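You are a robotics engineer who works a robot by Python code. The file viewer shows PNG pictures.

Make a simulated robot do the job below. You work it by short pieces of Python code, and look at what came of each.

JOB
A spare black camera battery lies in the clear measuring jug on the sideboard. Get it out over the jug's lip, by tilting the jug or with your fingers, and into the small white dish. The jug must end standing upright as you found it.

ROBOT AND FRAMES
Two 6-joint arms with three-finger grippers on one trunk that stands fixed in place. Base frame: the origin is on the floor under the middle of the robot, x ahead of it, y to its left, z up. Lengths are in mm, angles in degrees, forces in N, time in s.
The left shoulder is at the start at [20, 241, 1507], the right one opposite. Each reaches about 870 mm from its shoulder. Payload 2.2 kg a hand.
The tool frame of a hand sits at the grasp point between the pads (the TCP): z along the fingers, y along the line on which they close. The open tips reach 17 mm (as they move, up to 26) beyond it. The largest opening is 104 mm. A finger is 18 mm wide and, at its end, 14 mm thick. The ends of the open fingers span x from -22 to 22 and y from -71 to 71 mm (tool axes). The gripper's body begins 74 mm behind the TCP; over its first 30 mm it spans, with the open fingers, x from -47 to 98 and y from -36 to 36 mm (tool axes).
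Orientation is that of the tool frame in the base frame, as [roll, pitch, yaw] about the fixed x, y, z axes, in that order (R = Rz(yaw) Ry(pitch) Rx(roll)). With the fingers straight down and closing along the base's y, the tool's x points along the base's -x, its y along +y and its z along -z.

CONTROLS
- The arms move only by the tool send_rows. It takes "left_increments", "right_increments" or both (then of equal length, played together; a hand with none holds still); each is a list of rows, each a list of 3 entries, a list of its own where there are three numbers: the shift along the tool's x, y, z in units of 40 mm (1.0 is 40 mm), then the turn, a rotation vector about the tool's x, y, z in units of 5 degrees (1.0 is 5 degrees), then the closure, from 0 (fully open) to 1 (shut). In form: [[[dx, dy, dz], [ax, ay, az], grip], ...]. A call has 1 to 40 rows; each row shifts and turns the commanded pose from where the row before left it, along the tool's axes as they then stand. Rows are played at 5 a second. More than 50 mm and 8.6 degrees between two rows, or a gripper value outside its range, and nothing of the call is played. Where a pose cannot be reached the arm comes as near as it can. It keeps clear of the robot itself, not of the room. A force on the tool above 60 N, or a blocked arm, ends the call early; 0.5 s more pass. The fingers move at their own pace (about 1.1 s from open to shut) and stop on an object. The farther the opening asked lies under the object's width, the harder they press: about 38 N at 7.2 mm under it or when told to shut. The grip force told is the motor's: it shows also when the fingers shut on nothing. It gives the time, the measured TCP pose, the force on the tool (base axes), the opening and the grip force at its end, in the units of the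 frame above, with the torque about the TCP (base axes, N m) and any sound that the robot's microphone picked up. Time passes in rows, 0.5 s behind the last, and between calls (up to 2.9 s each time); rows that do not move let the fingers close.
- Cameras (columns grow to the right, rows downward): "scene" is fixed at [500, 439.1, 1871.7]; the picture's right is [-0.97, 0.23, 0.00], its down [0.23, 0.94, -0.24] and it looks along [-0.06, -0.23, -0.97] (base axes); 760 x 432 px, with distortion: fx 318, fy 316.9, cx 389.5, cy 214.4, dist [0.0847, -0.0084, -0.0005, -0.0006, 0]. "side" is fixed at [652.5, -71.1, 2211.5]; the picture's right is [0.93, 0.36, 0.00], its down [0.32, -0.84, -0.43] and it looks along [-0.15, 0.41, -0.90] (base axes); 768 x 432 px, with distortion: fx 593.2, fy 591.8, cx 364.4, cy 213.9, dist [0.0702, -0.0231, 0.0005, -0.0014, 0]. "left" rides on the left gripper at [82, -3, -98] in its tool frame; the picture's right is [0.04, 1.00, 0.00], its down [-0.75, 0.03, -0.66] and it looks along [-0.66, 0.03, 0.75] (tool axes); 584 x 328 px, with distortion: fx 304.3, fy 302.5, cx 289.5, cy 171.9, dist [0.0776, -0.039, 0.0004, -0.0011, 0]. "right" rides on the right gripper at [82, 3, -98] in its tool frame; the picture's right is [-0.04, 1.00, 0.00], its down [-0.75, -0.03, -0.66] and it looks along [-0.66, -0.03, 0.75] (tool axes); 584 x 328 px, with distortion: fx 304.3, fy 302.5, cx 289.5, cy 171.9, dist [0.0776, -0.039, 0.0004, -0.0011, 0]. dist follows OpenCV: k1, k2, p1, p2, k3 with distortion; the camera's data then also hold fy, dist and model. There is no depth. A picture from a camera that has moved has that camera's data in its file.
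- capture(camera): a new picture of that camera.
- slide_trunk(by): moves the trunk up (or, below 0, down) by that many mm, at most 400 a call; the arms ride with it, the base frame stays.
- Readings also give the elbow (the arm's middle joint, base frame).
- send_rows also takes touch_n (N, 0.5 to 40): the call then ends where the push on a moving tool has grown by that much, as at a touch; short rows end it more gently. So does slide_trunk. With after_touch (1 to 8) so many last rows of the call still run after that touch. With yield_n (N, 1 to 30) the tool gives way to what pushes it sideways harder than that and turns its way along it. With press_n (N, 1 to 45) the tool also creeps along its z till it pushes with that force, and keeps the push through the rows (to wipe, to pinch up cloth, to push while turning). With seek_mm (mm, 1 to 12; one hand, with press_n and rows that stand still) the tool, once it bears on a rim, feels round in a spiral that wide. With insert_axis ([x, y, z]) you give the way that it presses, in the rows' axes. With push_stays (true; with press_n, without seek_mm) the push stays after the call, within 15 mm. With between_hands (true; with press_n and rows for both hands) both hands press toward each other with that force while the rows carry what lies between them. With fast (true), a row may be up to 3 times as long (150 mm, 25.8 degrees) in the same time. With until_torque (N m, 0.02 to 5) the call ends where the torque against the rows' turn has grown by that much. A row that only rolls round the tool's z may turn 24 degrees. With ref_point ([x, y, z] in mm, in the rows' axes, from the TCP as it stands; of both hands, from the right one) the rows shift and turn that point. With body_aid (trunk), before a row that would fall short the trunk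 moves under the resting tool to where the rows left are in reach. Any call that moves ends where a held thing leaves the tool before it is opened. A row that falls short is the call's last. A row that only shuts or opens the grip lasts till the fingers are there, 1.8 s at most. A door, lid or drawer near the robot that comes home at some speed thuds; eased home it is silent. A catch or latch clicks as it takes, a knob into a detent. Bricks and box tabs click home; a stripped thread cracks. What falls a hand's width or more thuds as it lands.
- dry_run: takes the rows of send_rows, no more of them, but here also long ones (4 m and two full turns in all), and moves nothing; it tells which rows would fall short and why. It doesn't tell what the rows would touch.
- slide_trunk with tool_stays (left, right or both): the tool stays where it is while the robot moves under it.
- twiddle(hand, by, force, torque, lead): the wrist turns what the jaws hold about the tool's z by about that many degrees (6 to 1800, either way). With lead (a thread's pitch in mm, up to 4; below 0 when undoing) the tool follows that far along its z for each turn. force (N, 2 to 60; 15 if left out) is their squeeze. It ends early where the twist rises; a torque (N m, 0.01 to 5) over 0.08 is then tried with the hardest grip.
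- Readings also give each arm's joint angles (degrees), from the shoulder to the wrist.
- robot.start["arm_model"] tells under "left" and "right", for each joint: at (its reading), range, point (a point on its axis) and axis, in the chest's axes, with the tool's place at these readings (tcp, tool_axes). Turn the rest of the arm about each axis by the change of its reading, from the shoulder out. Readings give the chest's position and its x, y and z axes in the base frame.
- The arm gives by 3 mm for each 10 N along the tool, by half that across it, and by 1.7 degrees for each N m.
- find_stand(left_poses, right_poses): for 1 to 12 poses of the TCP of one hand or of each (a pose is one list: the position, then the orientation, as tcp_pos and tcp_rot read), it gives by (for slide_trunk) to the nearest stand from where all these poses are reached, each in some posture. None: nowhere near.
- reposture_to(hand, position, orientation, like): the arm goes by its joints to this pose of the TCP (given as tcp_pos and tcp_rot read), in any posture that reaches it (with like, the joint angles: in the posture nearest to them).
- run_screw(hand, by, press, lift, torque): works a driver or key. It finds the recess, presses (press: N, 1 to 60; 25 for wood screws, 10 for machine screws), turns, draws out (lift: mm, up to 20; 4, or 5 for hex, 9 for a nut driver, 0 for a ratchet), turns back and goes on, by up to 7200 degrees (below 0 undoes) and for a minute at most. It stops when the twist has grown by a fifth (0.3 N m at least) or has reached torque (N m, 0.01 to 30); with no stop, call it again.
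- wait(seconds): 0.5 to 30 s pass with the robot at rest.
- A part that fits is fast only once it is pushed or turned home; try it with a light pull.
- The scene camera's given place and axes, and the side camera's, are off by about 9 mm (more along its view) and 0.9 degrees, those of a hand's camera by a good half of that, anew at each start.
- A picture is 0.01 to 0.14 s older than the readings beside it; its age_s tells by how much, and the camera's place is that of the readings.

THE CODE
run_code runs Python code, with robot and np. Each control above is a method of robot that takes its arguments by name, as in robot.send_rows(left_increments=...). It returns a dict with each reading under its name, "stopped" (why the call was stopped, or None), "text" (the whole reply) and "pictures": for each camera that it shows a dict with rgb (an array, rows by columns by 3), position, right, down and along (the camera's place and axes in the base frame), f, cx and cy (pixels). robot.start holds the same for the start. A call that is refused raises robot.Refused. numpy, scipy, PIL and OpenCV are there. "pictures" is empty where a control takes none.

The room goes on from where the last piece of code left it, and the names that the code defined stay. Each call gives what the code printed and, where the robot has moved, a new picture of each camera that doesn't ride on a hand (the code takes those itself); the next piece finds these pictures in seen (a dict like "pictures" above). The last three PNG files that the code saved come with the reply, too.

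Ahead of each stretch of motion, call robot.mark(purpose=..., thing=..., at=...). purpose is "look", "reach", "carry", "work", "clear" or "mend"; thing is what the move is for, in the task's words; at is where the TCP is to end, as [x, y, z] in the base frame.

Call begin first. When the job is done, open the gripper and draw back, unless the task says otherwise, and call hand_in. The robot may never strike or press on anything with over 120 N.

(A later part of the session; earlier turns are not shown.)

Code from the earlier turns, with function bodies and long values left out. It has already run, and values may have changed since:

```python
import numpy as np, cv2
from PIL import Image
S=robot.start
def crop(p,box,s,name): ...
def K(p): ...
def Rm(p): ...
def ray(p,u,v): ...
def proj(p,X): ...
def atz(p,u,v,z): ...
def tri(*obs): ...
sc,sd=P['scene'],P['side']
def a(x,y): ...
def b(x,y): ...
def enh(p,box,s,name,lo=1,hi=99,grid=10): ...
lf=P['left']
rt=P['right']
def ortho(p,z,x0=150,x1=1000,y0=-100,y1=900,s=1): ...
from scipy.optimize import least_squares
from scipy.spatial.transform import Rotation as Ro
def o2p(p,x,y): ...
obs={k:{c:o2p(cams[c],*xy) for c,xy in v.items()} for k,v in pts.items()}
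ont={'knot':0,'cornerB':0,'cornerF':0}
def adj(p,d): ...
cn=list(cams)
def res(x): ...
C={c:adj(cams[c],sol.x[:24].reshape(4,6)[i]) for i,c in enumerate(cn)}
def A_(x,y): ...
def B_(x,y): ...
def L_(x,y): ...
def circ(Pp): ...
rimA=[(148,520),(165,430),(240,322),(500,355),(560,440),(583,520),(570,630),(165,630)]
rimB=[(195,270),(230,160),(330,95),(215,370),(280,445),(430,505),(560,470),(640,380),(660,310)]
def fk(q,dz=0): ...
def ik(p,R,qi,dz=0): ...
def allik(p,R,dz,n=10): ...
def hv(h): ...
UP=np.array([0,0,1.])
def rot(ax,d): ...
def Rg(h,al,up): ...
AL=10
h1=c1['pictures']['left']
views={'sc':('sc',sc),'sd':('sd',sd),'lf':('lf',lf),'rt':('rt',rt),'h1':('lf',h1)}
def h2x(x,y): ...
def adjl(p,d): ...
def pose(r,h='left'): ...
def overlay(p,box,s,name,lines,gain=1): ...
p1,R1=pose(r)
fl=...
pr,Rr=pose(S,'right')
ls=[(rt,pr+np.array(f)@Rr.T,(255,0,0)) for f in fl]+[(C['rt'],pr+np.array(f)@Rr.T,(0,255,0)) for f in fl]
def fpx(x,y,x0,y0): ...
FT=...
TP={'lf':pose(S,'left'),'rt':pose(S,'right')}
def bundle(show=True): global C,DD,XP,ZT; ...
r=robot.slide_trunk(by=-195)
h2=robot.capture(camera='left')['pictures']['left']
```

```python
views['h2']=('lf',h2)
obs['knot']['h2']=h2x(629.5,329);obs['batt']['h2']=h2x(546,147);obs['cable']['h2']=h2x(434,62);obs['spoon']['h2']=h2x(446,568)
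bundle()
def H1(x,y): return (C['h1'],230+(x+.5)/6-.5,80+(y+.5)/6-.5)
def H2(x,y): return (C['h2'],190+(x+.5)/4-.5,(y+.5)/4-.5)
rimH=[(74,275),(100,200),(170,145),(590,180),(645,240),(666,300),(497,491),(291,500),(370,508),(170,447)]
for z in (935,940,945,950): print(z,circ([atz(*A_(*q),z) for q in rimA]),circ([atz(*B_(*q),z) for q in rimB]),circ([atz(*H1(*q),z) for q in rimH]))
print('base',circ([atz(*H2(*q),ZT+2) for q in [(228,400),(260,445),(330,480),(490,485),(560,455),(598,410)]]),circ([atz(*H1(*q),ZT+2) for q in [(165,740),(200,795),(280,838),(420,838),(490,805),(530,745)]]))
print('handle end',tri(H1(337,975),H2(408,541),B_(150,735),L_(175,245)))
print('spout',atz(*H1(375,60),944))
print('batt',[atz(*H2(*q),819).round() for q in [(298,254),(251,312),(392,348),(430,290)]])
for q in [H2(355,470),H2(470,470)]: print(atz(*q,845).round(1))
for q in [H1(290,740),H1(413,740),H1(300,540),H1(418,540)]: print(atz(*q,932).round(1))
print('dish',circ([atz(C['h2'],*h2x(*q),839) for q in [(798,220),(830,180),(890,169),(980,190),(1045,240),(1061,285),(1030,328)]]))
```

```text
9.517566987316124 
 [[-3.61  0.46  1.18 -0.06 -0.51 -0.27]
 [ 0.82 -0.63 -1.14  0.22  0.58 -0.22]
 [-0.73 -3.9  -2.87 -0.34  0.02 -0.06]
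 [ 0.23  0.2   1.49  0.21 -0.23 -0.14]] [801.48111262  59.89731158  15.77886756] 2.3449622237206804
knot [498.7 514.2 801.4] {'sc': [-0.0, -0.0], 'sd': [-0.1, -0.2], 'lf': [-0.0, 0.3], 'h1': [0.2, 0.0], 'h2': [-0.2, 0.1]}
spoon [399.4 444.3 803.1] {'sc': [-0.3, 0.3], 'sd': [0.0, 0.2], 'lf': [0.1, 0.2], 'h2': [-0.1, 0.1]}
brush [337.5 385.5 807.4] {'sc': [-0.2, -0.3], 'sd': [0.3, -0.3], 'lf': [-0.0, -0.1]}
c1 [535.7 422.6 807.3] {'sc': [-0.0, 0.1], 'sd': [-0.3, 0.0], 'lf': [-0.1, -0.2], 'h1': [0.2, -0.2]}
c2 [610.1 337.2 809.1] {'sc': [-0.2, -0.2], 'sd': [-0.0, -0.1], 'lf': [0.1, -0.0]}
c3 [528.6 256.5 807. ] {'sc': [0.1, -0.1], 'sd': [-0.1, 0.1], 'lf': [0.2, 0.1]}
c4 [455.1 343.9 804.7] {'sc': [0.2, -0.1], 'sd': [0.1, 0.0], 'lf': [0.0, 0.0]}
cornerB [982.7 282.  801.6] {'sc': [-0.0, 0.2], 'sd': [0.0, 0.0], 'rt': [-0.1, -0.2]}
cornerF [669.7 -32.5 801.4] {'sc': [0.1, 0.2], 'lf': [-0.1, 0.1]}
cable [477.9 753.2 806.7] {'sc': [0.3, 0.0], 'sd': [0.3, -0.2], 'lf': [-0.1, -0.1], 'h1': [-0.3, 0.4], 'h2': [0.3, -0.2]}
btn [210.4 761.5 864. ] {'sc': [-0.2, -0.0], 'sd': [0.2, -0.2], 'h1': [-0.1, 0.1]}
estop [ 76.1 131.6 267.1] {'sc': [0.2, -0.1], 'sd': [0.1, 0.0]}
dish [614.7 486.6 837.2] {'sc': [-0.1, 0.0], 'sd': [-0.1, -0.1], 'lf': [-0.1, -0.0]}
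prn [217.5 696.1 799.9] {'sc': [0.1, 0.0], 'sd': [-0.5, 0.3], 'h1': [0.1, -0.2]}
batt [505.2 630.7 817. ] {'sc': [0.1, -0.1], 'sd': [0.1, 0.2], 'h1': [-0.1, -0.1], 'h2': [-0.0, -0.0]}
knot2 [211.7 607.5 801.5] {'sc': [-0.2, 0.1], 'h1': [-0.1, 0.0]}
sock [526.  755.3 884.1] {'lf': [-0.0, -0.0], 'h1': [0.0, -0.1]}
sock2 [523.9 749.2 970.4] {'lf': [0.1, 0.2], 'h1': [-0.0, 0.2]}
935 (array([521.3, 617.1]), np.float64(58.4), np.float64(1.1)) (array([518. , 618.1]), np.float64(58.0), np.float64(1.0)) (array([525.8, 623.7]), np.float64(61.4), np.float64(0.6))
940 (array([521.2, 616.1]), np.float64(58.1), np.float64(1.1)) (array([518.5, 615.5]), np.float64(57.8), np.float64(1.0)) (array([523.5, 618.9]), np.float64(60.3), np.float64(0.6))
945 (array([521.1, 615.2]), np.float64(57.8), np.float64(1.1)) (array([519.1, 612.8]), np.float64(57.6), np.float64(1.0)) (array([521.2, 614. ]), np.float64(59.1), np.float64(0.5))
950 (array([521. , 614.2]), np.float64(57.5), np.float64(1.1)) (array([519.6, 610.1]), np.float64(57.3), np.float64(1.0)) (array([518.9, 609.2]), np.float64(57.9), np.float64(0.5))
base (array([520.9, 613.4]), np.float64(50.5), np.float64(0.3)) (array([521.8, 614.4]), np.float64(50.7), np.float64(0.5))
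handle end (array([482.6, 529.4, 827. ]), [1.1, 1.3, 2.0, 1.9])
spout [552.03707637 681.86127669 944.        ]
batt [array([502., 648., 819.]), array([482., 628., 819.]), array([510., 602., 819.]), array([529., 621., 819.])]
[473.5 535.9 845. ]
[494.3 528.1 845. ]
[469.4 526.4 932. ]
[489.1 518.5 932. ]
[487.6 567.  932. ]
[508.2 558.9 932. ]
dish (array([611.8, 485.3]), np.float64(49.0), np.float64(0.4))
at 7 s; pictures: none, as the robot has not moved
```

```python
J0=np.array([521,614,801.5]);H=65.6;DISH=np.array([614.5,486.6,837.]);JH=142.5
def ring(c,r,n=60): return np.array([np.array(c)+r*hv(t) for t in np.linspace(0,360,n)])
def rimr(ph):
    ph=abs((ph+180)%360-180)
    return 58.5 if ph>40 else min(58.5/np.cos(np.radians(40-ph)),74.5)
RIM=np.array([J0+rimr(t)*hv(H+t)+[0,0,JH] for t in np.linspace(0,360,121)]);BASE=ring(J0+[0,0,2],50)
def hl(rr,off): return np.array([J0-a_*hv(H)+off*hv(H+90)+[0,0,z] for a_,z in [(57,134),(rr-12,134),(rr,122),(rr,28)]])
def model(cam,T=lambda X:X):
    return [(cam,T(RIM),(255,0,0)),(cam,T(BASE),(255,0,0)),(cam,T(hl(94,10.5)),(0,255,0)),(cam,T(hl(94,-10.5)),(0,255,0)),(cam,ring(DISH,50),(0,255,255))]
def ratio(p,box):
    im=p['rgb'].astype(np.float32);r_=np.log(im[...,2]+5)-np.log(im[...,0]+5);l,h=np.percentile(r_[box[1]:box[3],box[0]:box[2]],[1,65])
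    return {'rgb':np.repeat((np.clip((r_-l)/(h-l),0,1)*200)[...,None],3,2).astype(np.uint8)}
b1=(365,160,450,285);b2=(355,100,440,225)
Image.fromarray(np.hstack([overlay(ratio(sd,b1),b1,8,None,model(C['sd'])),overlay(lf,b2,8,None,model(C['lf']),1.6)])).save('a.png')
Image.fromarray(np.hstack([overlay(h1,(230,80,420,280),4,None,model(C['h1']),1.6),overlay(h2,(220,0,540,200),4,None,model(C['h2']),1.6)])).save('b.png')
```

```text
at 7 s; pictures: a.png
```

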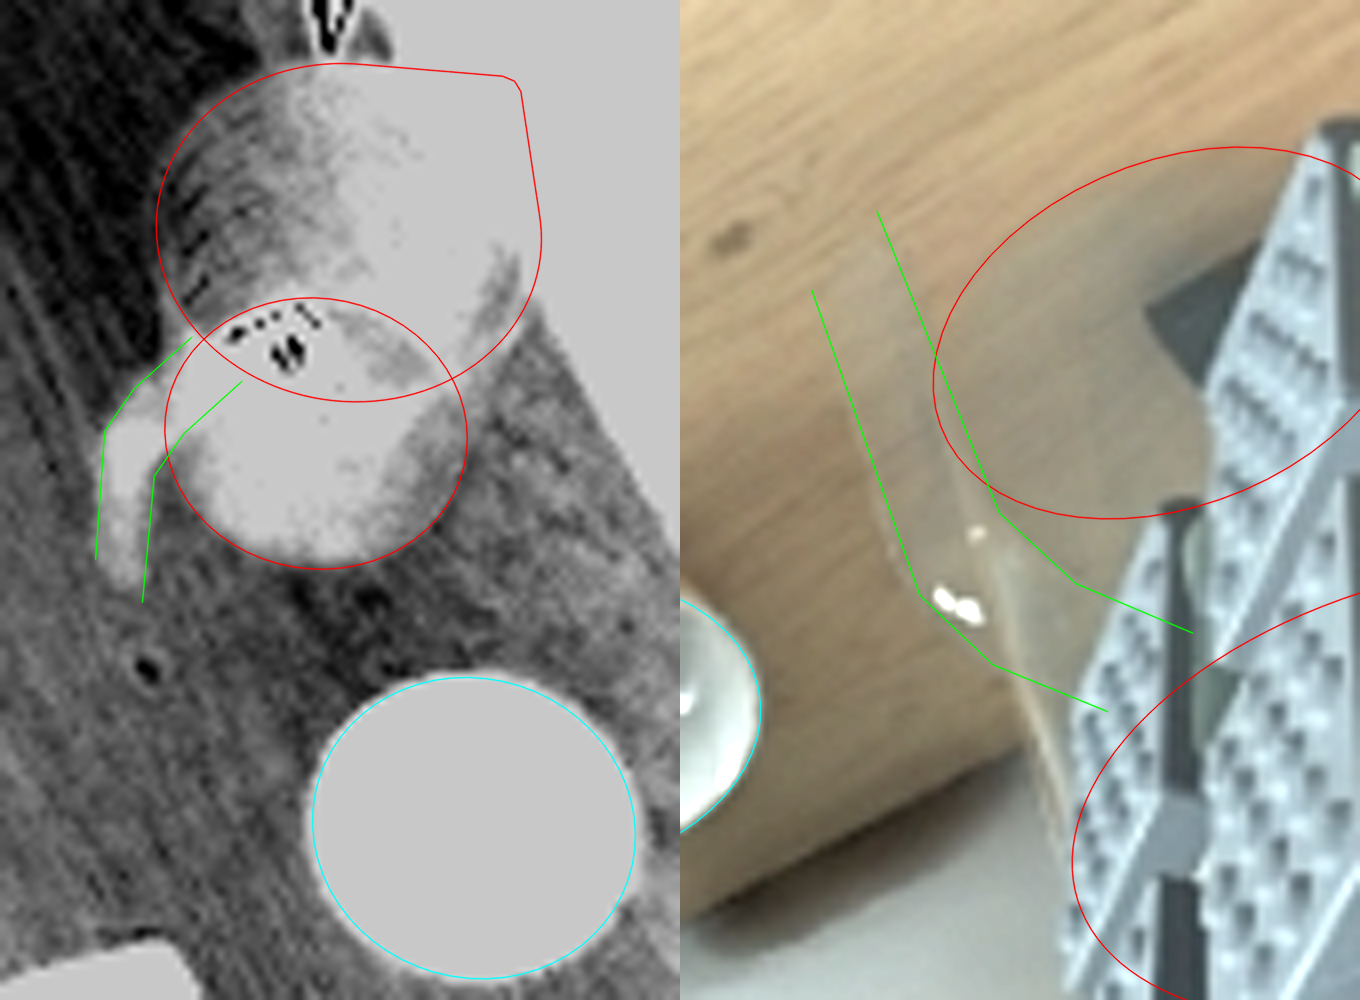

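```python
def rows_from(cur,poses,grips):
    p,R=cur;out=[]
    if np.isscalar(grips): grips=[grips]*len(poses)
    for (pn,Rn),g in zip(poses,grips):
        out.append([(R.T@(pn-p)/40).tolist(),(np.degrees(Ro.from_matrix(R.T@Rn).as_rotvec())/5).tolist(),float(g)]);p,R=pn,Rn
    return out
def sm(s): s=np.clip(s,0,1);return s*s*(3-2*s)
def line(a_,b_,n):
    w=Ro.from_matrix(b_[1]@a_[1].T).as_rotvec()
    return [(a_[0]+(b_[0]-a_[0])*s,Ro.from_rotvec(w*s).as_matrix()@a_[1]) for s in sm(np.arange(1,n+1)/n)]
def brief(r): print('\n'.join(l for l in r['text'].split('\n') if not l.startswith('right') and not l.startswith('chest axes')))
G=J0-98*hv(H)+[0,0,80];RG=Rg(H,AL,1)
cur=pose(r);ps=line(cur,(G,RG),8)
robot.mark(purpose="reach",thing="clear measuring jug",at=G.round(1).tolist())
r=robot.send_rows(left_increments=rows_from(cur,ps,np.minimum(np.arange(1,9)/6,1)*.55));brief(r);print(G)
h3=r['pictures'].get('left') or robot.capture(camera='left')['pictures']['left']
overlay(h3,(0,0,584,328),2,'a.png',model(adjl(h3,DD['lf'])),1.3)
s3=robot.capture(camera='side')['pictures']['side'];s4=robot.capture(camera='scene')['pictures']['scene']
Image.fromarray(np.hstack([overlay(s3,(340,175,420,265),9,None,model(C['sd']),1.4),overlay(s4,(365,285,445,375),9,None,model(C['sc']),1.4)])).save('b.png')
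```

```text
time_s: 9.0
left_tcp_pos: [482.1, 527.5, 880.1]
left_tcp_rot: [-179.8, -80.3, 65.7]
left_wrist_force: [-0.5, -0.2, 0.5]
left_wrist_torque: [-0.02, -0.01, -0.01]
left_gripper_width: 46.8
left_finger_force: 0.1
left_joint angles: [6.2, 12.5, 0.0, 78.4, 110.2, 62.8, 92.0]
left_elbow: [83.4, 317.6, 980.5]
left joints allow a turn about the tool's z of: [260.0, -80.0]
trunk travel left (down, up): [-504.0, 238.0]
chest position: [4.4, -0.4, 1310.7]
[480.51576588 524.75300124 881.5       ]
at 9 s; pictures: scene, side, a.png, b.png
```

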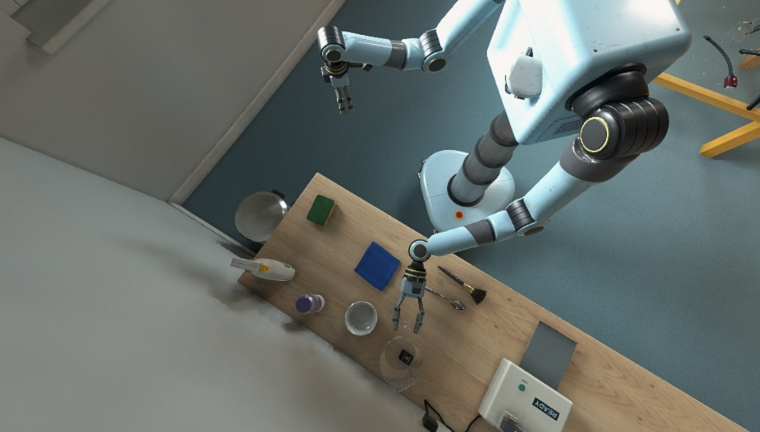

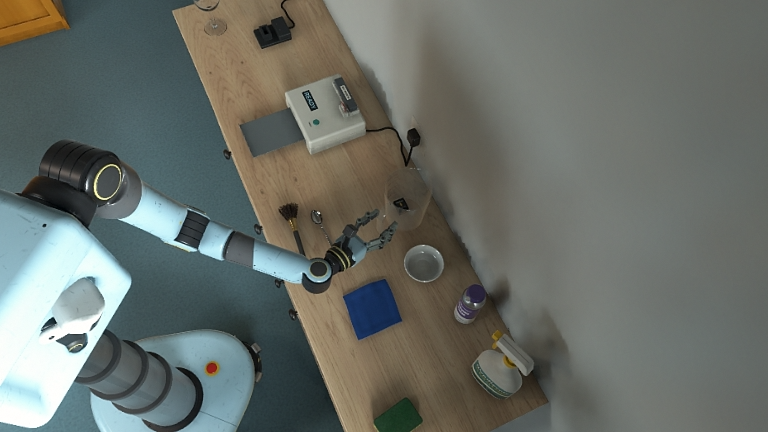

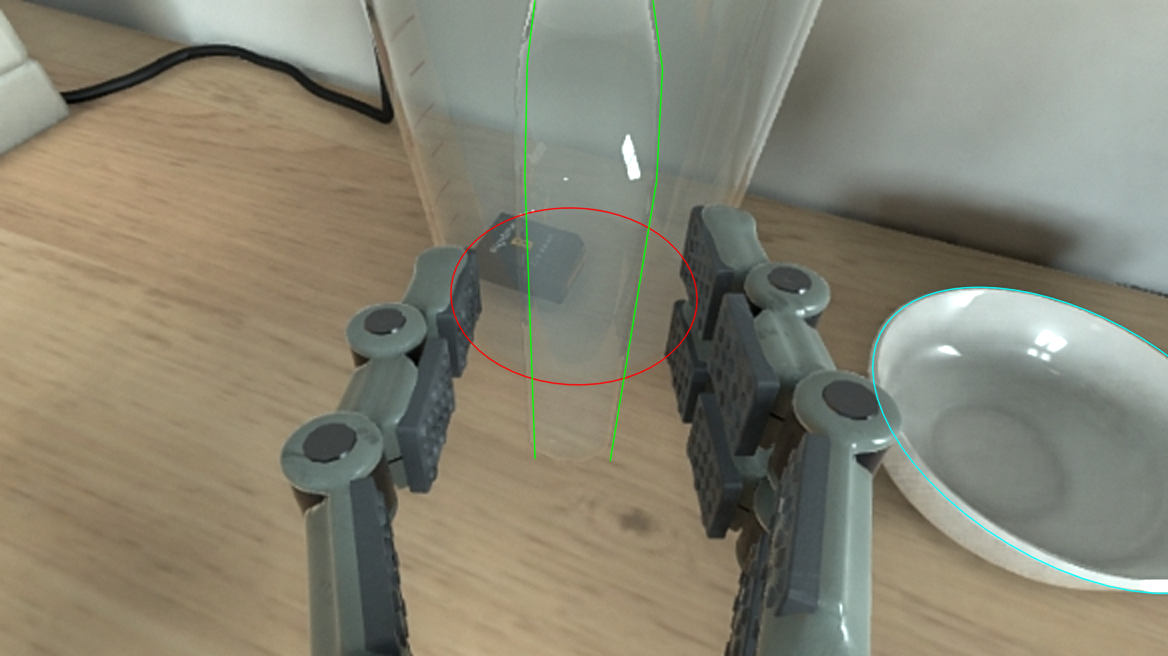

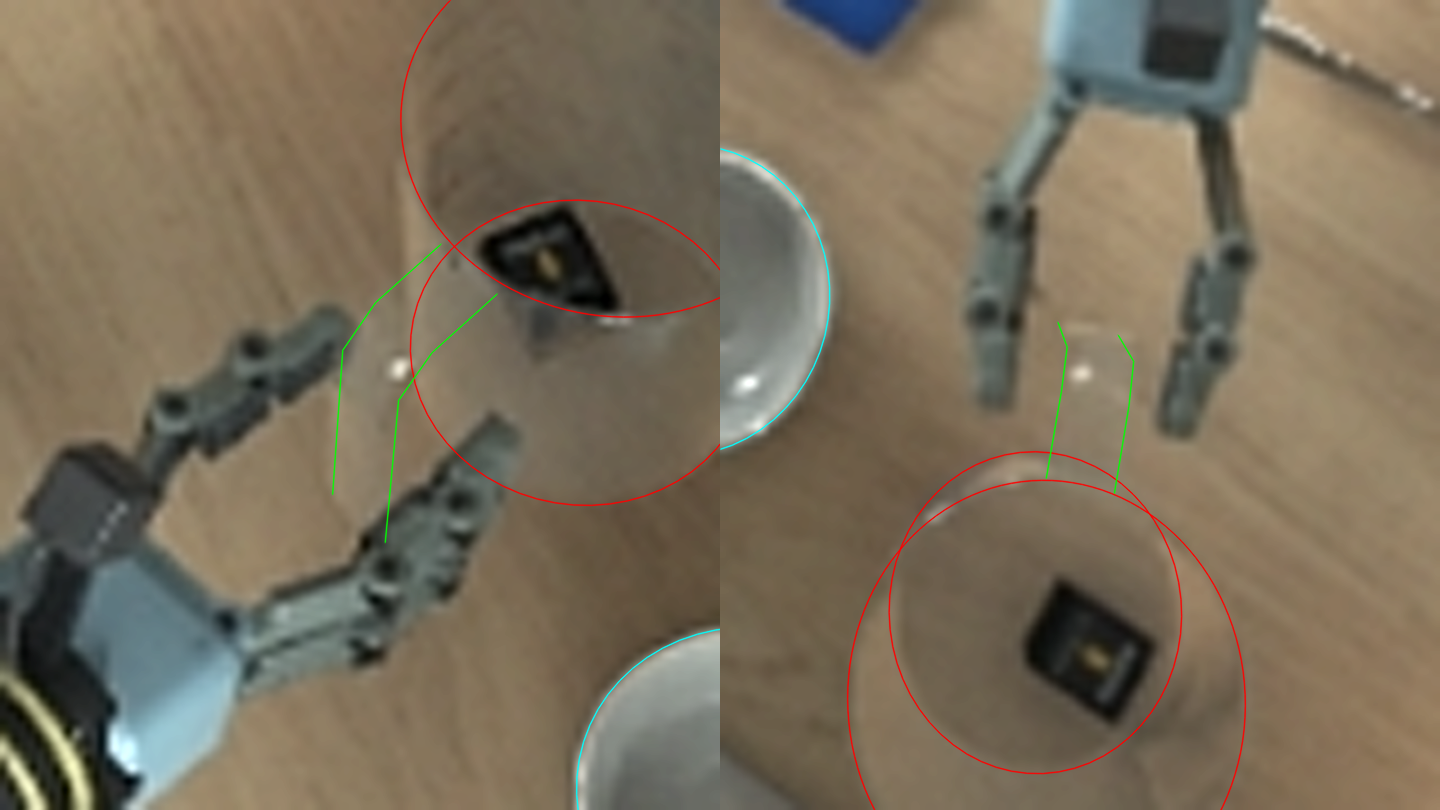

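```python
cam=adjl(h3,DD['lf']);p,R=pose(r)
def atx(u,v,x):
    o,d=ray(cam,*h2x(u,v));o=R.T@(o-p);d=R.T@d;return (o+d*(x-o[0])/d[0]).round(1)
print([atx(*q,9) for q in [(476,250),(452,318),(445,338),(417,430)]])
print([atx(*q,22) for q in [(693,206),(717,270),(723,295),(757,385)]])
print((hl(95,10.5)-p)@R,(hl(95,-10.5)-p)@R)
overlay(h3,(160,80,420,280),5,'a.png',[],1.6)
```

```text
[array([  9. , -24.7,  24. ]), array([  9. , -26.4,  -1.4]), array([  9. , -26.7,  -7.6]), array([  9. , -27.4, -30.9])]
[array([22. , 24. , 24.6]), array([22. , 25.1, -0.3]), array([22. , 24.8, -8.3]), array([ 22. ,  25.9, -31.3])]
[[ 60.98743582 -10.64411367  28.02441341]
 [ 56.60671862 -10.77895122   2.39647679]
 [ 42.75640752 -10.83412629  -7.40994142]
 [-49.89971858 -10.77884135   8.42796377]] [[ 60.98126036  10.35560029  27.91498216]
 [ 56.60054317  10.22076274   2.28704554]
 [ 42.75023206  10.16558768  -7.51937267]
 [-49.90589403  10.22087262   8.31853252]]
at 9 s; pictures: a.png
```

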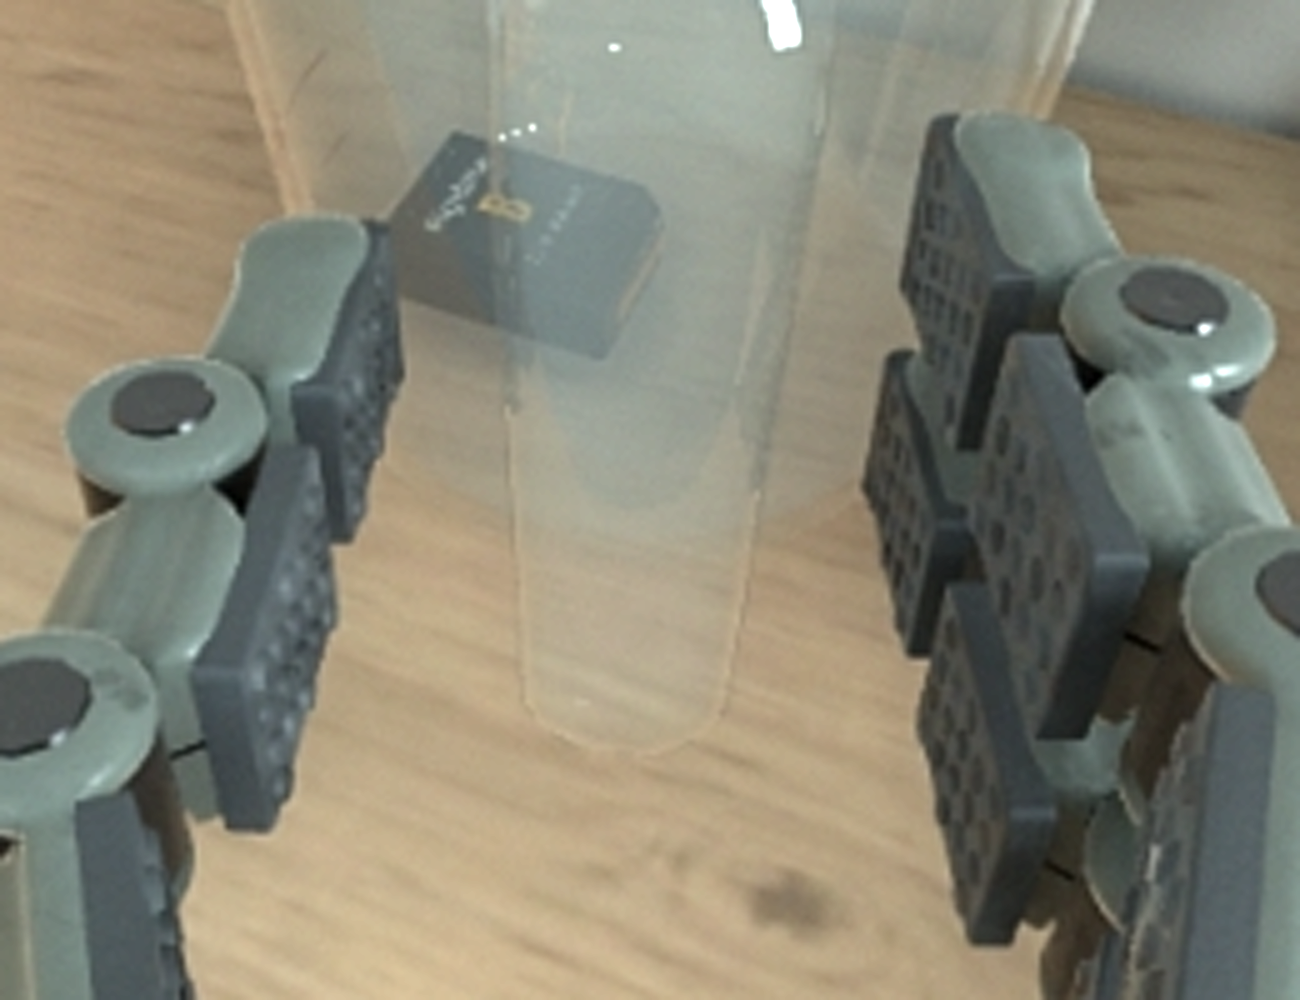

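```python
robot.mark(purpose="reach",thing="clear measuring jug",at=(p-8*R[:,2]).round(1).tolist())
r=robot.send_rows(left_increments=[[[0,-.3/40,-4/40],[0,0,0],.62],[[0,0,-4/40],[0,0,0],.68],[[0,0,0],[0,0,0],.76],[[0,0,0],[0,0,0],1]]);brief(r)
h4=r['pictures'].get('left') or robot.capture(camera='left')['pictures']['left']
overlay(h4,(0,0,584,328),2,'a.png',model(adjl(h4,DD['lf'])),1.3)
```

```text
time_s: 11.0
left_tcp_pos: [477.2, 518.5, 883.5]
left_tcp_rot: [178.3, -80.2, 67.3]
left_wrist_force: [0.3, 0.8, 0.9]
left_mean force: [0.23, -0.27, -0.06]
left_wrist_torque: [-0.03, -0.12, -0.01]
left_gripper_width: 20.8
left_finger_force: 37.5
left_joint angles: [5.0, 11.8, 0.0, 80.5, 110.0, 63.3, 91.4]
left_elbow: [79.3, 310.5, 981.0]
left joints allow a turn about the tool's z of: [260.0, -80.0]
trunk travel left (down, up): [-504.0, 238.0]
chest position: [4.4, -0.5, 1310.7]
at 11 s; pictures: scene, side, a.png
```

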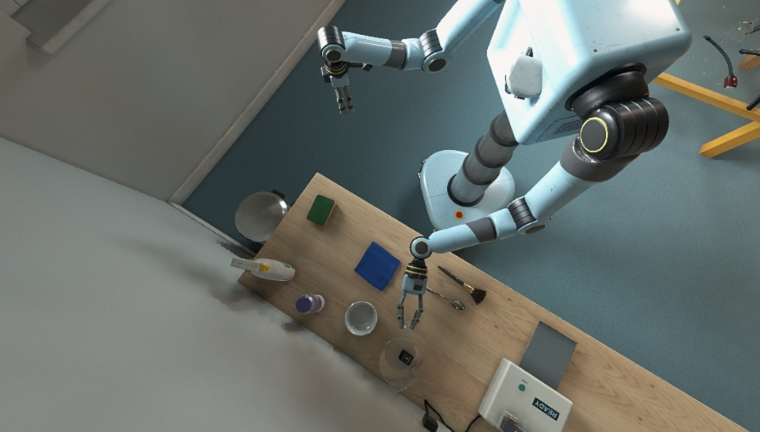

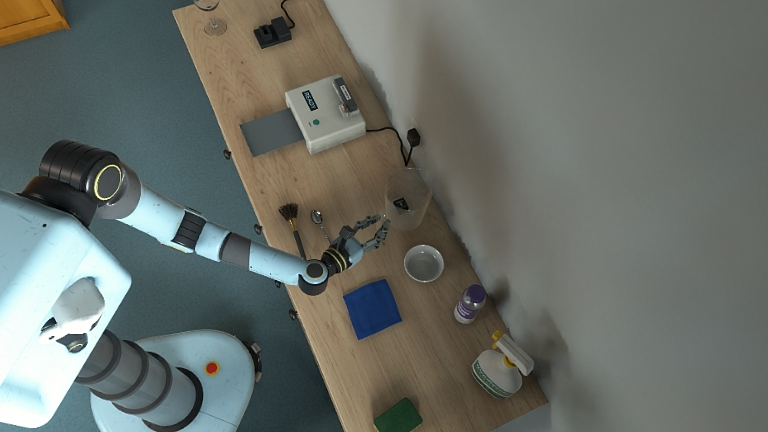

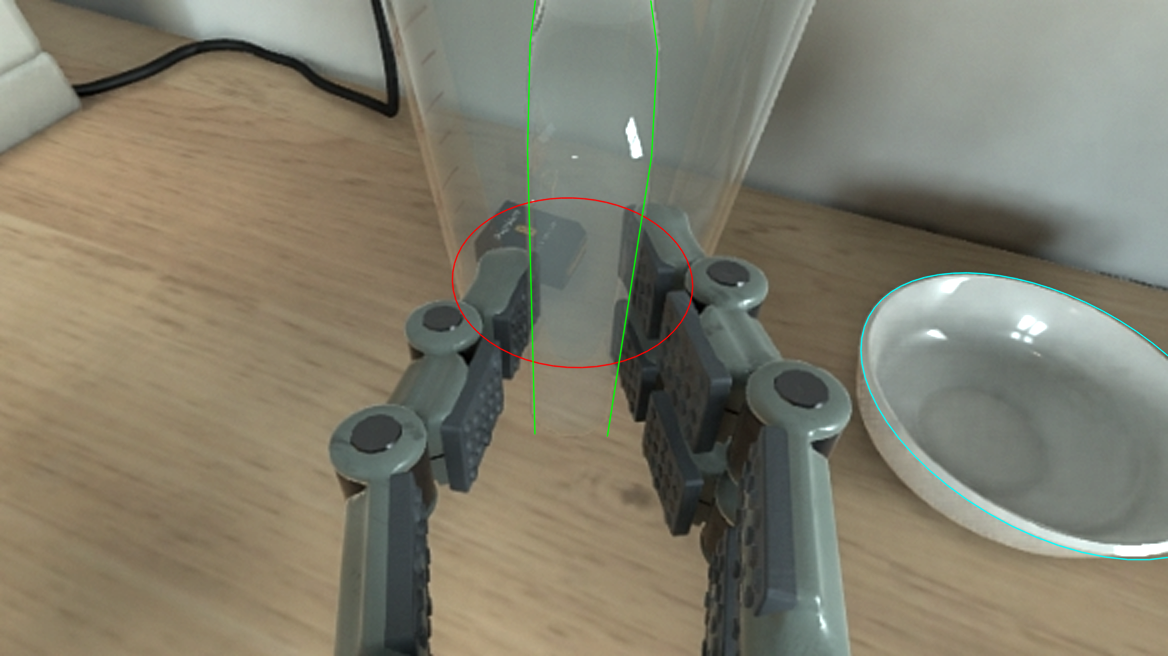

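```python
PG,RGm=pose(r)
def jugT(p,R): return lambda X:(np.asarray(X)-PG)@RGm@R.T+p
cur=(PG,RGm);tgt=(PG+[0,0,40],RGm)
robot.mark(purpose="carry",thing="clear measuring jug",at=tgt[0].round(1).tolist())
r=robot.send_rows(left_increments=rows_from(cur,line(cur,tgt,5),1));brief(r)
def look(r,T=None):
    global hp,sp,cp
    p,R=pose(r);T=T or jugT(p,R)
    hp=r['pictures'].get('left') or robot.capture(camera='left')['pictures']['left']
    overlay(hp,(0,0,584,328),2,'a.png',model(adjl(hp,DD['lf']),T),1.3)
    sp=robot.capture(camera='side')['pictures']['side'];cp=robot.capture(camera='scene')['pictures']['scene']
    Image.fromarray(np.hstack([overlay(sp,(345,155,465,305),6,None,model(C['sd'],T),1.5),overlay(cp,(325,260,445,410),6,None,model(C['sc'],T),1.5)])).save('b.png')
look(r)
```

```text
time_s: 12.4
left_tcp_pos: [477.0, 518.2, 921.0]
left_tcp_rot: [179.4, -79.8, 66.4]
left_wrist_force: [0.5, -0.4, -2.2]
left_wrist_torque: [-0.17, 0.08, 0.03]
left_gripper_width: 20.4
left_finger_force: 38.0
left_joint angles: [4.2, 13.1, 0.0, 88.5, 115.0, 66.2, 83.7]
left_elbow: [75.7, 317.4, 978.9]
left joints allow a turn about the tool's z of: [250.0, -80.0]
trunk travel left (down, up): [-504.0, 238.0]
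chest position: [4.5, -0.2, 1310.7]
at 12 s; pictures: scene, side, a.png, b.png
```

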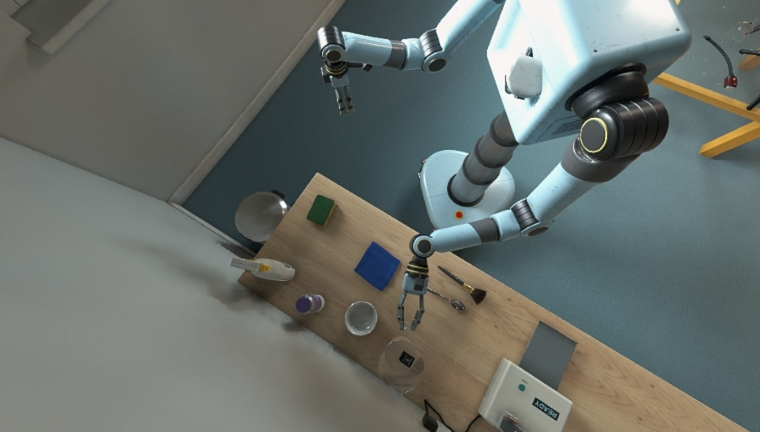

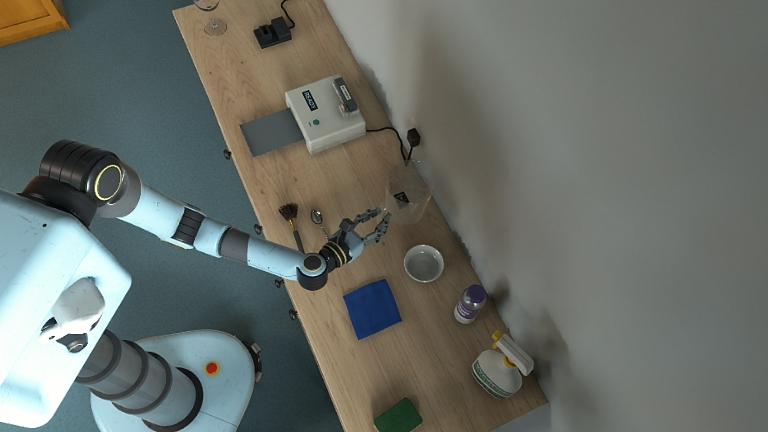

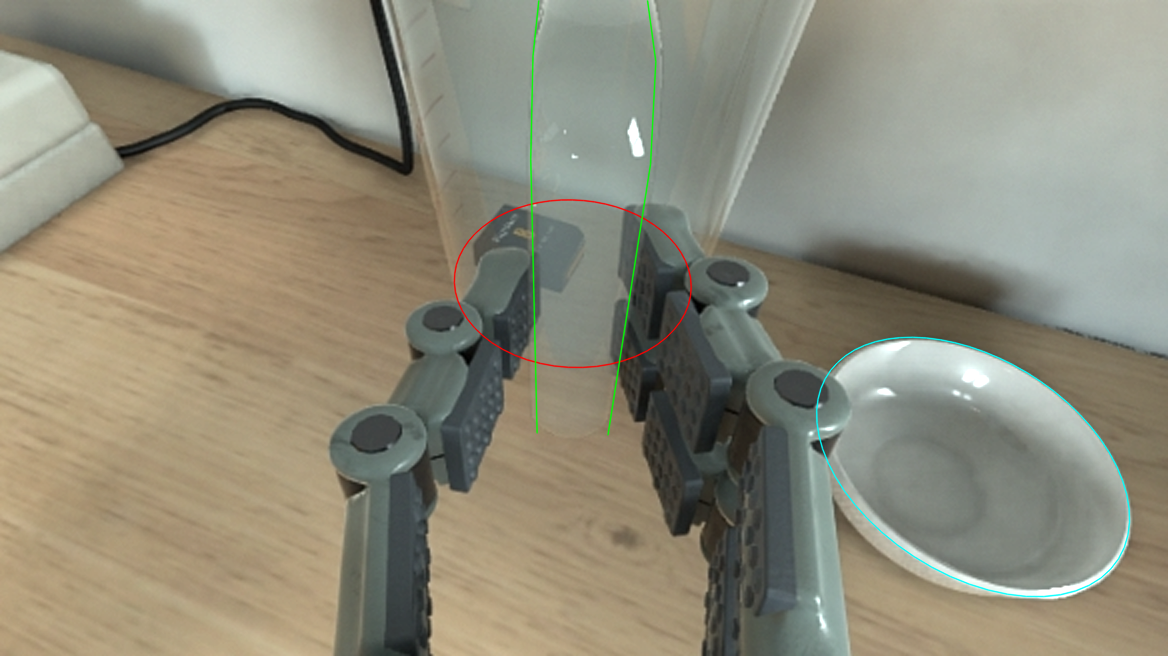

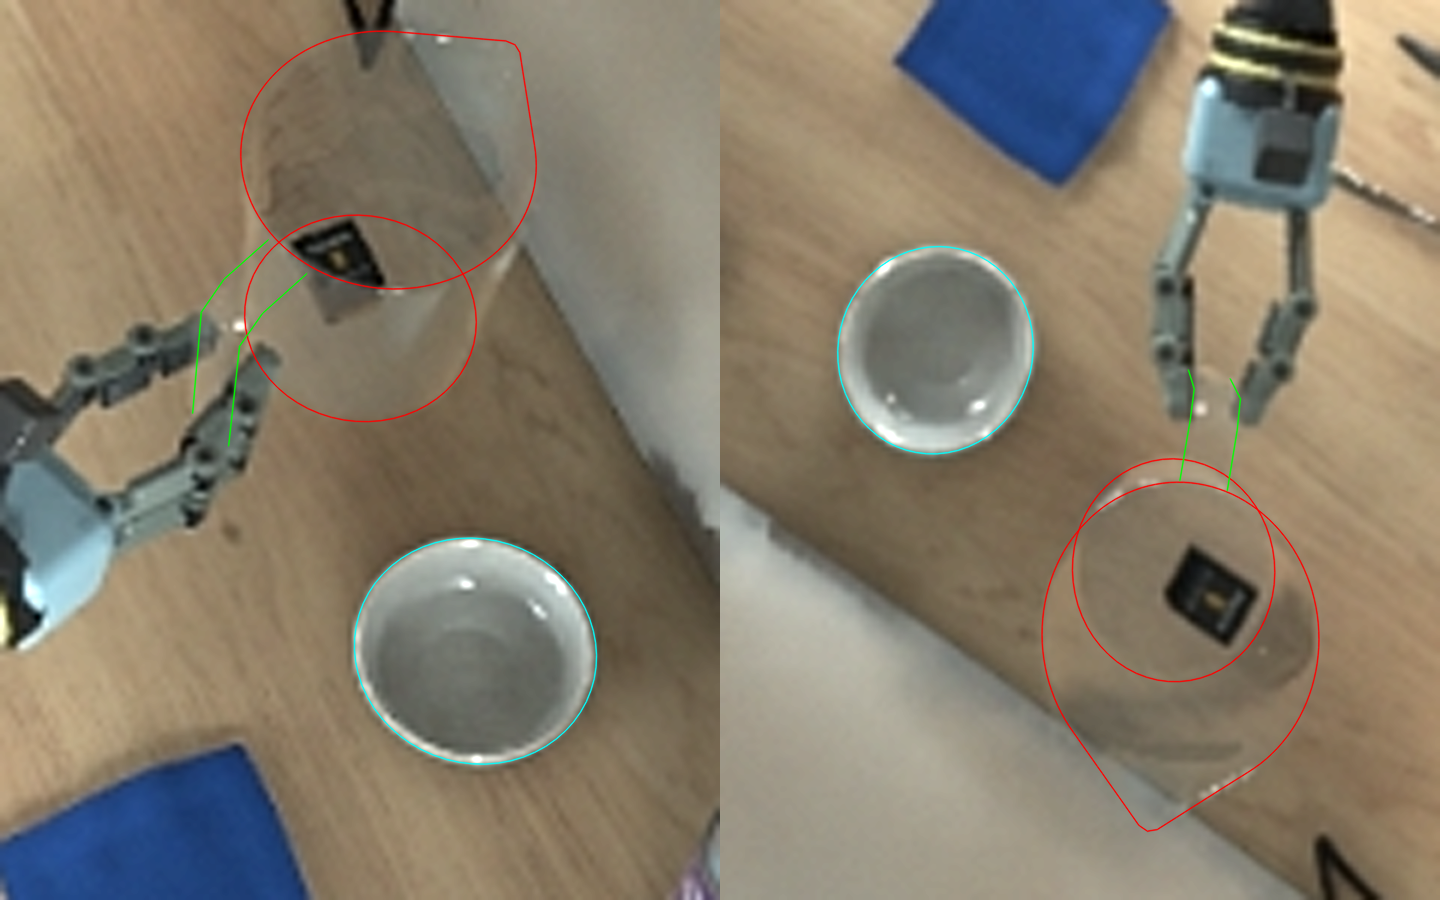

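```python
PHI=-75;D=-40;YAW=D-H-PHI
LIP=J0+58.5*hv(H+PHI)+[0,0,JH];JC=J0+[0,0,JH/2]
def Mt(t,yaw): return rot(UP,yaw)@rot(np.cross(UP,hv(H+PHI)),t)
def tool_for(M,ref,at): return at+M@(PG-ref),M@RGm
JP=np.vstack([RIM*s+ring(J0,50,121)*(1-s) for s in np.linspace(0,1,15)])
def clear(p,R):
    X=jugT(p,R)(JP);rr=np.linalg.norm(X[:,:2]-DISH[:2],axis=1)
    return dict(table=round(X[:,2].min()-ZT),dish=round(np.hypot(rr-50,X[:,2]-DISH[2]).min(),1),wall=round(895-(X[:,:2]@[.711,.703]).max()),camz=round((p+R@[98,0,-98])[2]))
M70=Mt(70,YAW);L70=DISH-26*hv(D)+[0,0,38]
cE=L70+M70@(JC-LIP);cmd=tgt;cS=jugT(*cmd)(JC)
n=18;path1=[]
for k in range(1,n+1):
    s=sm(k/n);path1.append(tool_for(Mt(70*s,YAW*s),JC,cS+(cE-cS)*s+UP*10*np.sin(np.pi*s)))
for x in path1[1::2]: print(x[0].round(),clear(*x))
rows=rows_from(cmd,path1,1)
dr=robot.dry_run(left_increments=rows);print(dr['text'])
```

```text
[476. 517. 925.] {'table': 39, 'dish': np.float64(58.7), 'wall': 22, 'camz': 1040}
[474. 514. 931.] {'table': 36, 'dish': np.float64(61.0), 'wall': 20, 'camz': 1046}
[471. 510. 937.] {'table': 33, 'dish': np.float64(66.1), 'wall': 19, 'camz': 1051}
[468. 504. 942.] {'table': 31, 'dish': np.float64(70.4), 'wall': 20, 'camz': 1051}
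[466. 498. 944.] {'table': 30, 'dish': np.float64(68.9), 'wall': 25, 'camz': 1044}
[465. 492. 943.] {'table': 30, 'dish': np.float64(60.1), 'wall': 32, 'camz': 1030}
[464. 487. 940.] {'table': 31, 'dish': np.float64(48.2), 'wall': 40, 'camz': 1013}
[464. 483. 937.] {'table': 32, 'dish': np.float64(38.7), 'wall': 46, 'camz': 999}
[463. 481. 935.] {'table': 33, 'dish': np.float64(35.0), 'wall': 48, 'camz': 994}
every row is in reach
at 12 s; pictures: scene, side
```

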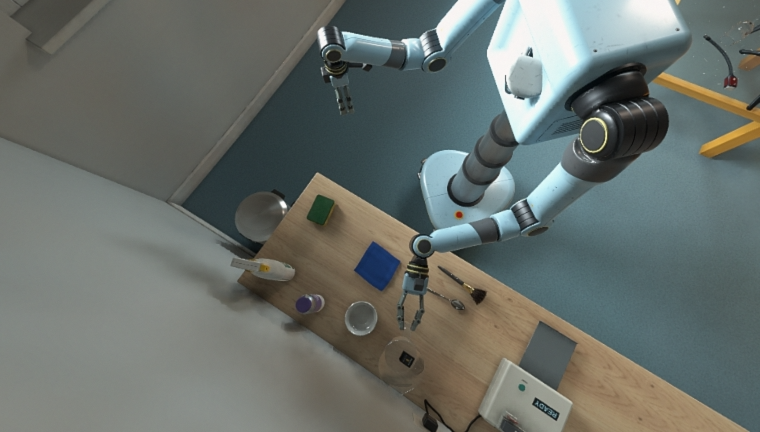

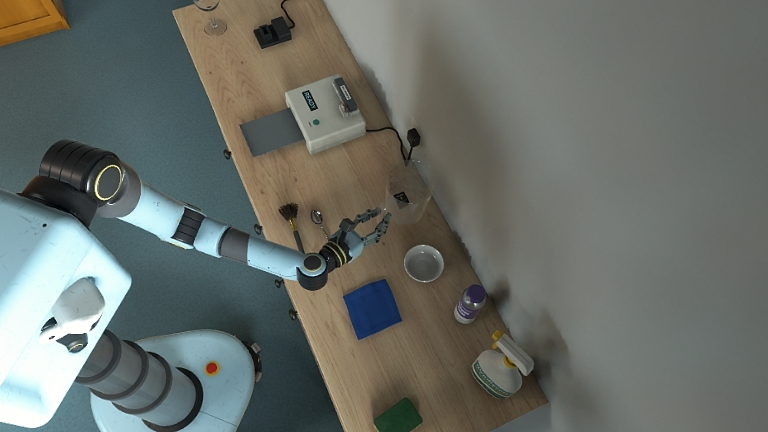

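```python
robot.mark(purpose="carry",thing="clear measuring jug",at=path1[-1][0].round(1).tolist())
r=robot.send_rows(left_increments=rows);brief(r);cmd=path1[-1];print(cmd[0]);look(r)
```

```text
time_s: 17.0
left_tcp_pos: [463.0, 481.0, 934.9]
left_tcp_rot: [-108.5, -17.6, -30.0]
left_wrist_force: [0.2, 0.6, -1.6]
left_wrist_torque: [-0.17, 0.17, -0.02]
left_gripper_width: 20.4
left_finger_force: 37.8
left_joint angles: [-3.6, 14.8, 0.0, 104.2, 130.0, 63.2, -1.8]
left_elbow: [29.9, 327.7, 981.0]
left joints allow a turn about the tool's z of: [170.0, -170.0]
trunk travel left (down, up): [-504.0, 238.0]
chest position: [4.5, -0.3, 1310.7]
[463.30976004 481.13281638 935.22868901]
at 17 s; pictures: scene, side, a.png, b.png
```

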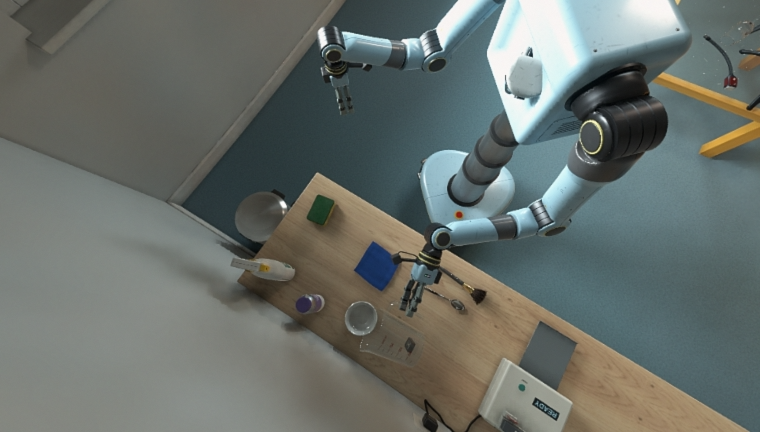

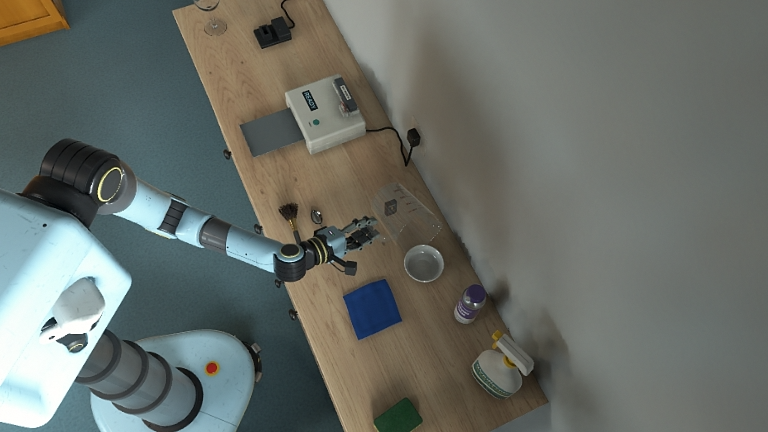

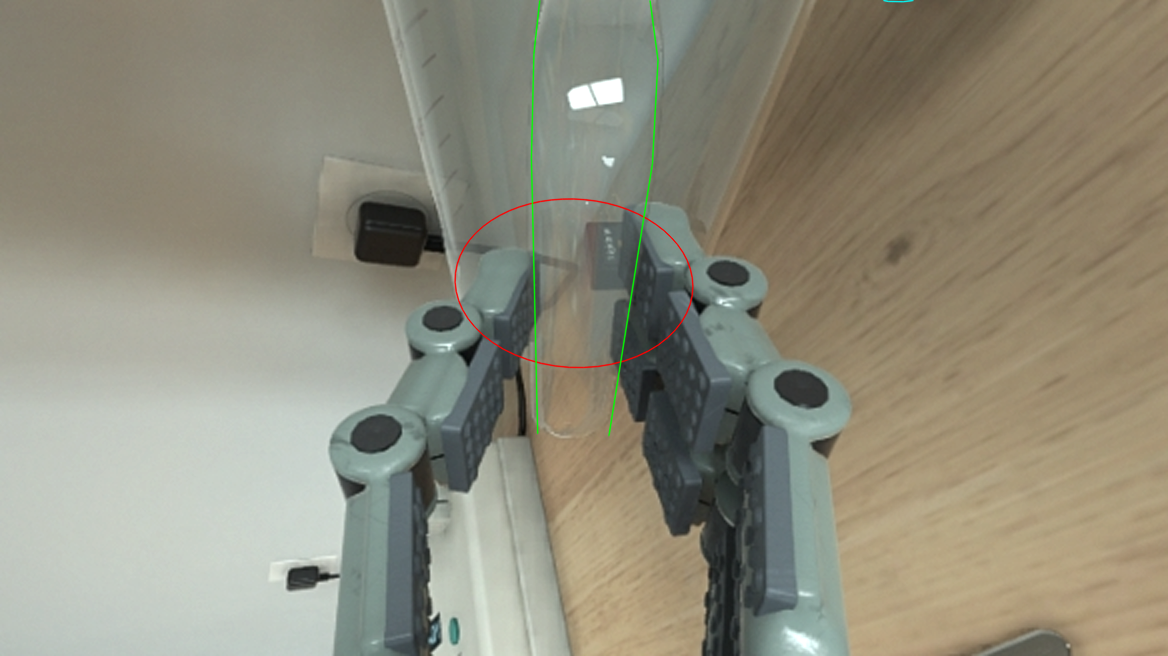

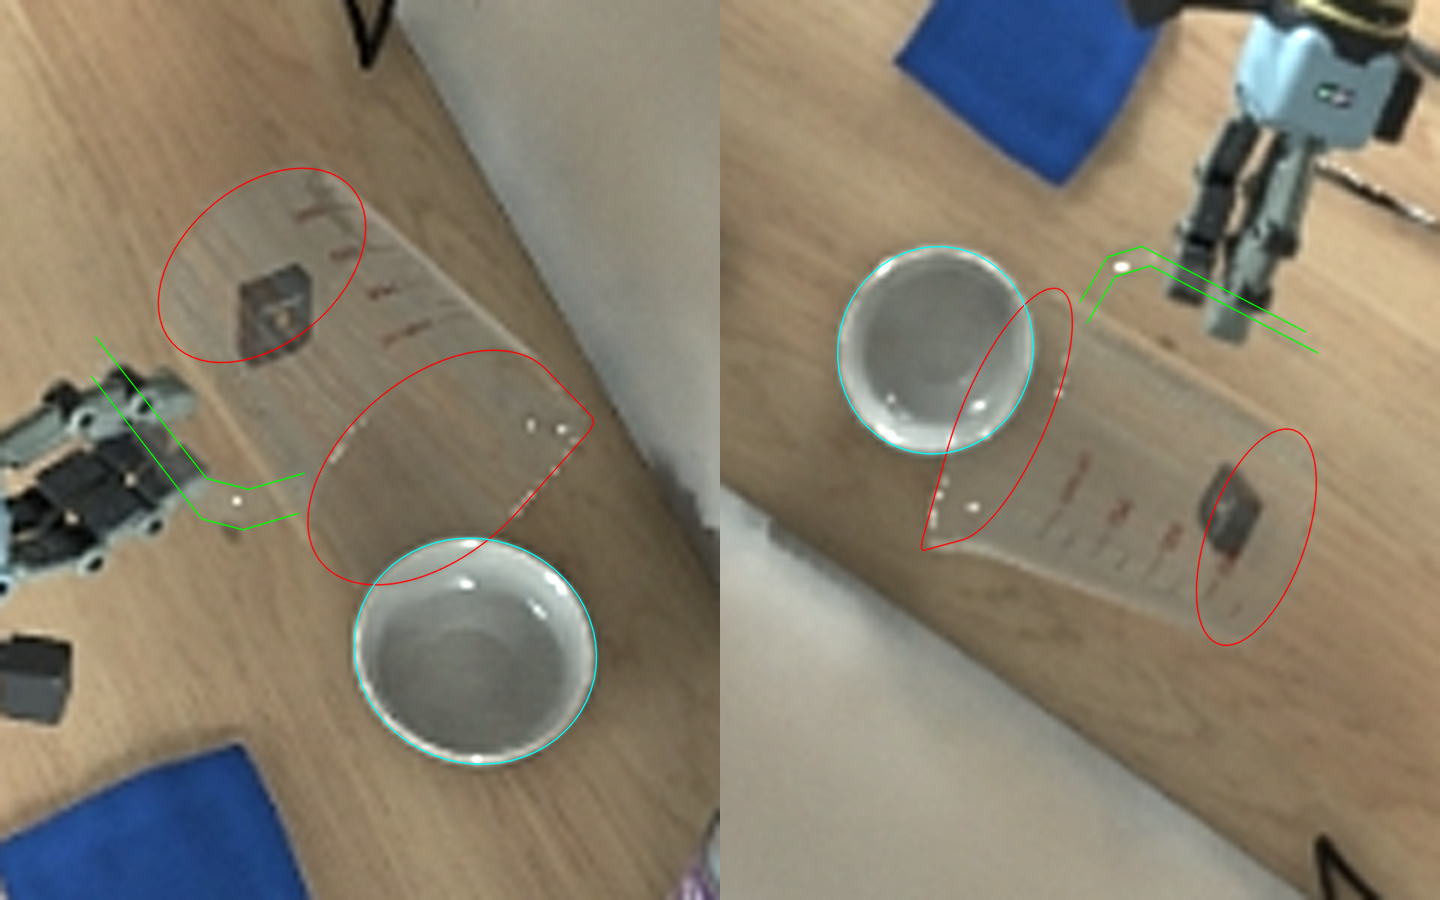

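```python
LP=DISH-27*hv(D)+[0,0,6]
ts=[71.5,74.5,78.5,83,87.5,91.5,95,98,100,101.5]+list(np.arange(103,117.1,1.0))
path2=[tool_for(Mt(t,YAW),LIP,L70+(LP-L70)*np.sin(np.pi/2*min((t-70)/32,1))) for t in ts]
print([clear(*x)['dish'] for x in path2],clear(*path2[-1]))
rows=rows_from(cmd,path2,1)
dr=robot.dry_run(left_increments=rows);print(dr['text'])
if 'every row is in reach' in dr['text']:
    robot.mark(purpose="work",thing="camera battery out of the measuring jug into the small white dish",at=path2[-1][0].round(1).tolist())
    r=robot.send_rows(left_increments=rows);brief(r);cmd=path2[-1];print(cmd[0]);look(r)
```

```text
[np.float64(33.6), np.float64(30.5), np.float64(26.0), np.float64(21.6), np.float64(18.1), np.float64(16.0), np.float64(15.0), np.float64(14.8), np.float64(15.1), np.float64(15.5), np.float64(16.1), np.float64(16.4), np.float64(16.8), np.float64(17.1), np.float64(17.5), np.float64(17.8), np.float64(17.9), np.float64(17.9), np.float64(18.0), np.float64(18.0), np.float64(18.0), np.float64(18.0), np.float64(18.0), np.float64(18.0), np.float64(18.0)] {'table': 42, 'dish': np.float64(18.0), 'wall': 45, 'camz': 915}
every row is in reach
time_s: 22.3
left_tcp_pos: [517.1, 437.7, 948.9]
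left_tcp_rot: [-99.8, 28.9, -28.8]
left_wrist_force: [0.5, -1.5, -2.5]
left_wrist_torque: [-0.15, 0.06, -0.01]
left_gripper_width: 20.4
left_finger_force: 37.8
left_joint angles: [11.0, 0.6, 0.0, 85.8, 102.4, 67.3, -39.1]
left_elbow: [114.4, 245.1, 976.0]
left joints allow a turn about the tool's z of: [130.0, -210.0]
trunk travel left (down, up): [-504.0, 238.0]
chest position: [4.5, -0.3, 1310.7]
[517.31080174 435.82056221 947.19476713]
at 22 s; pictures: scene, side, a.png, b.png
```

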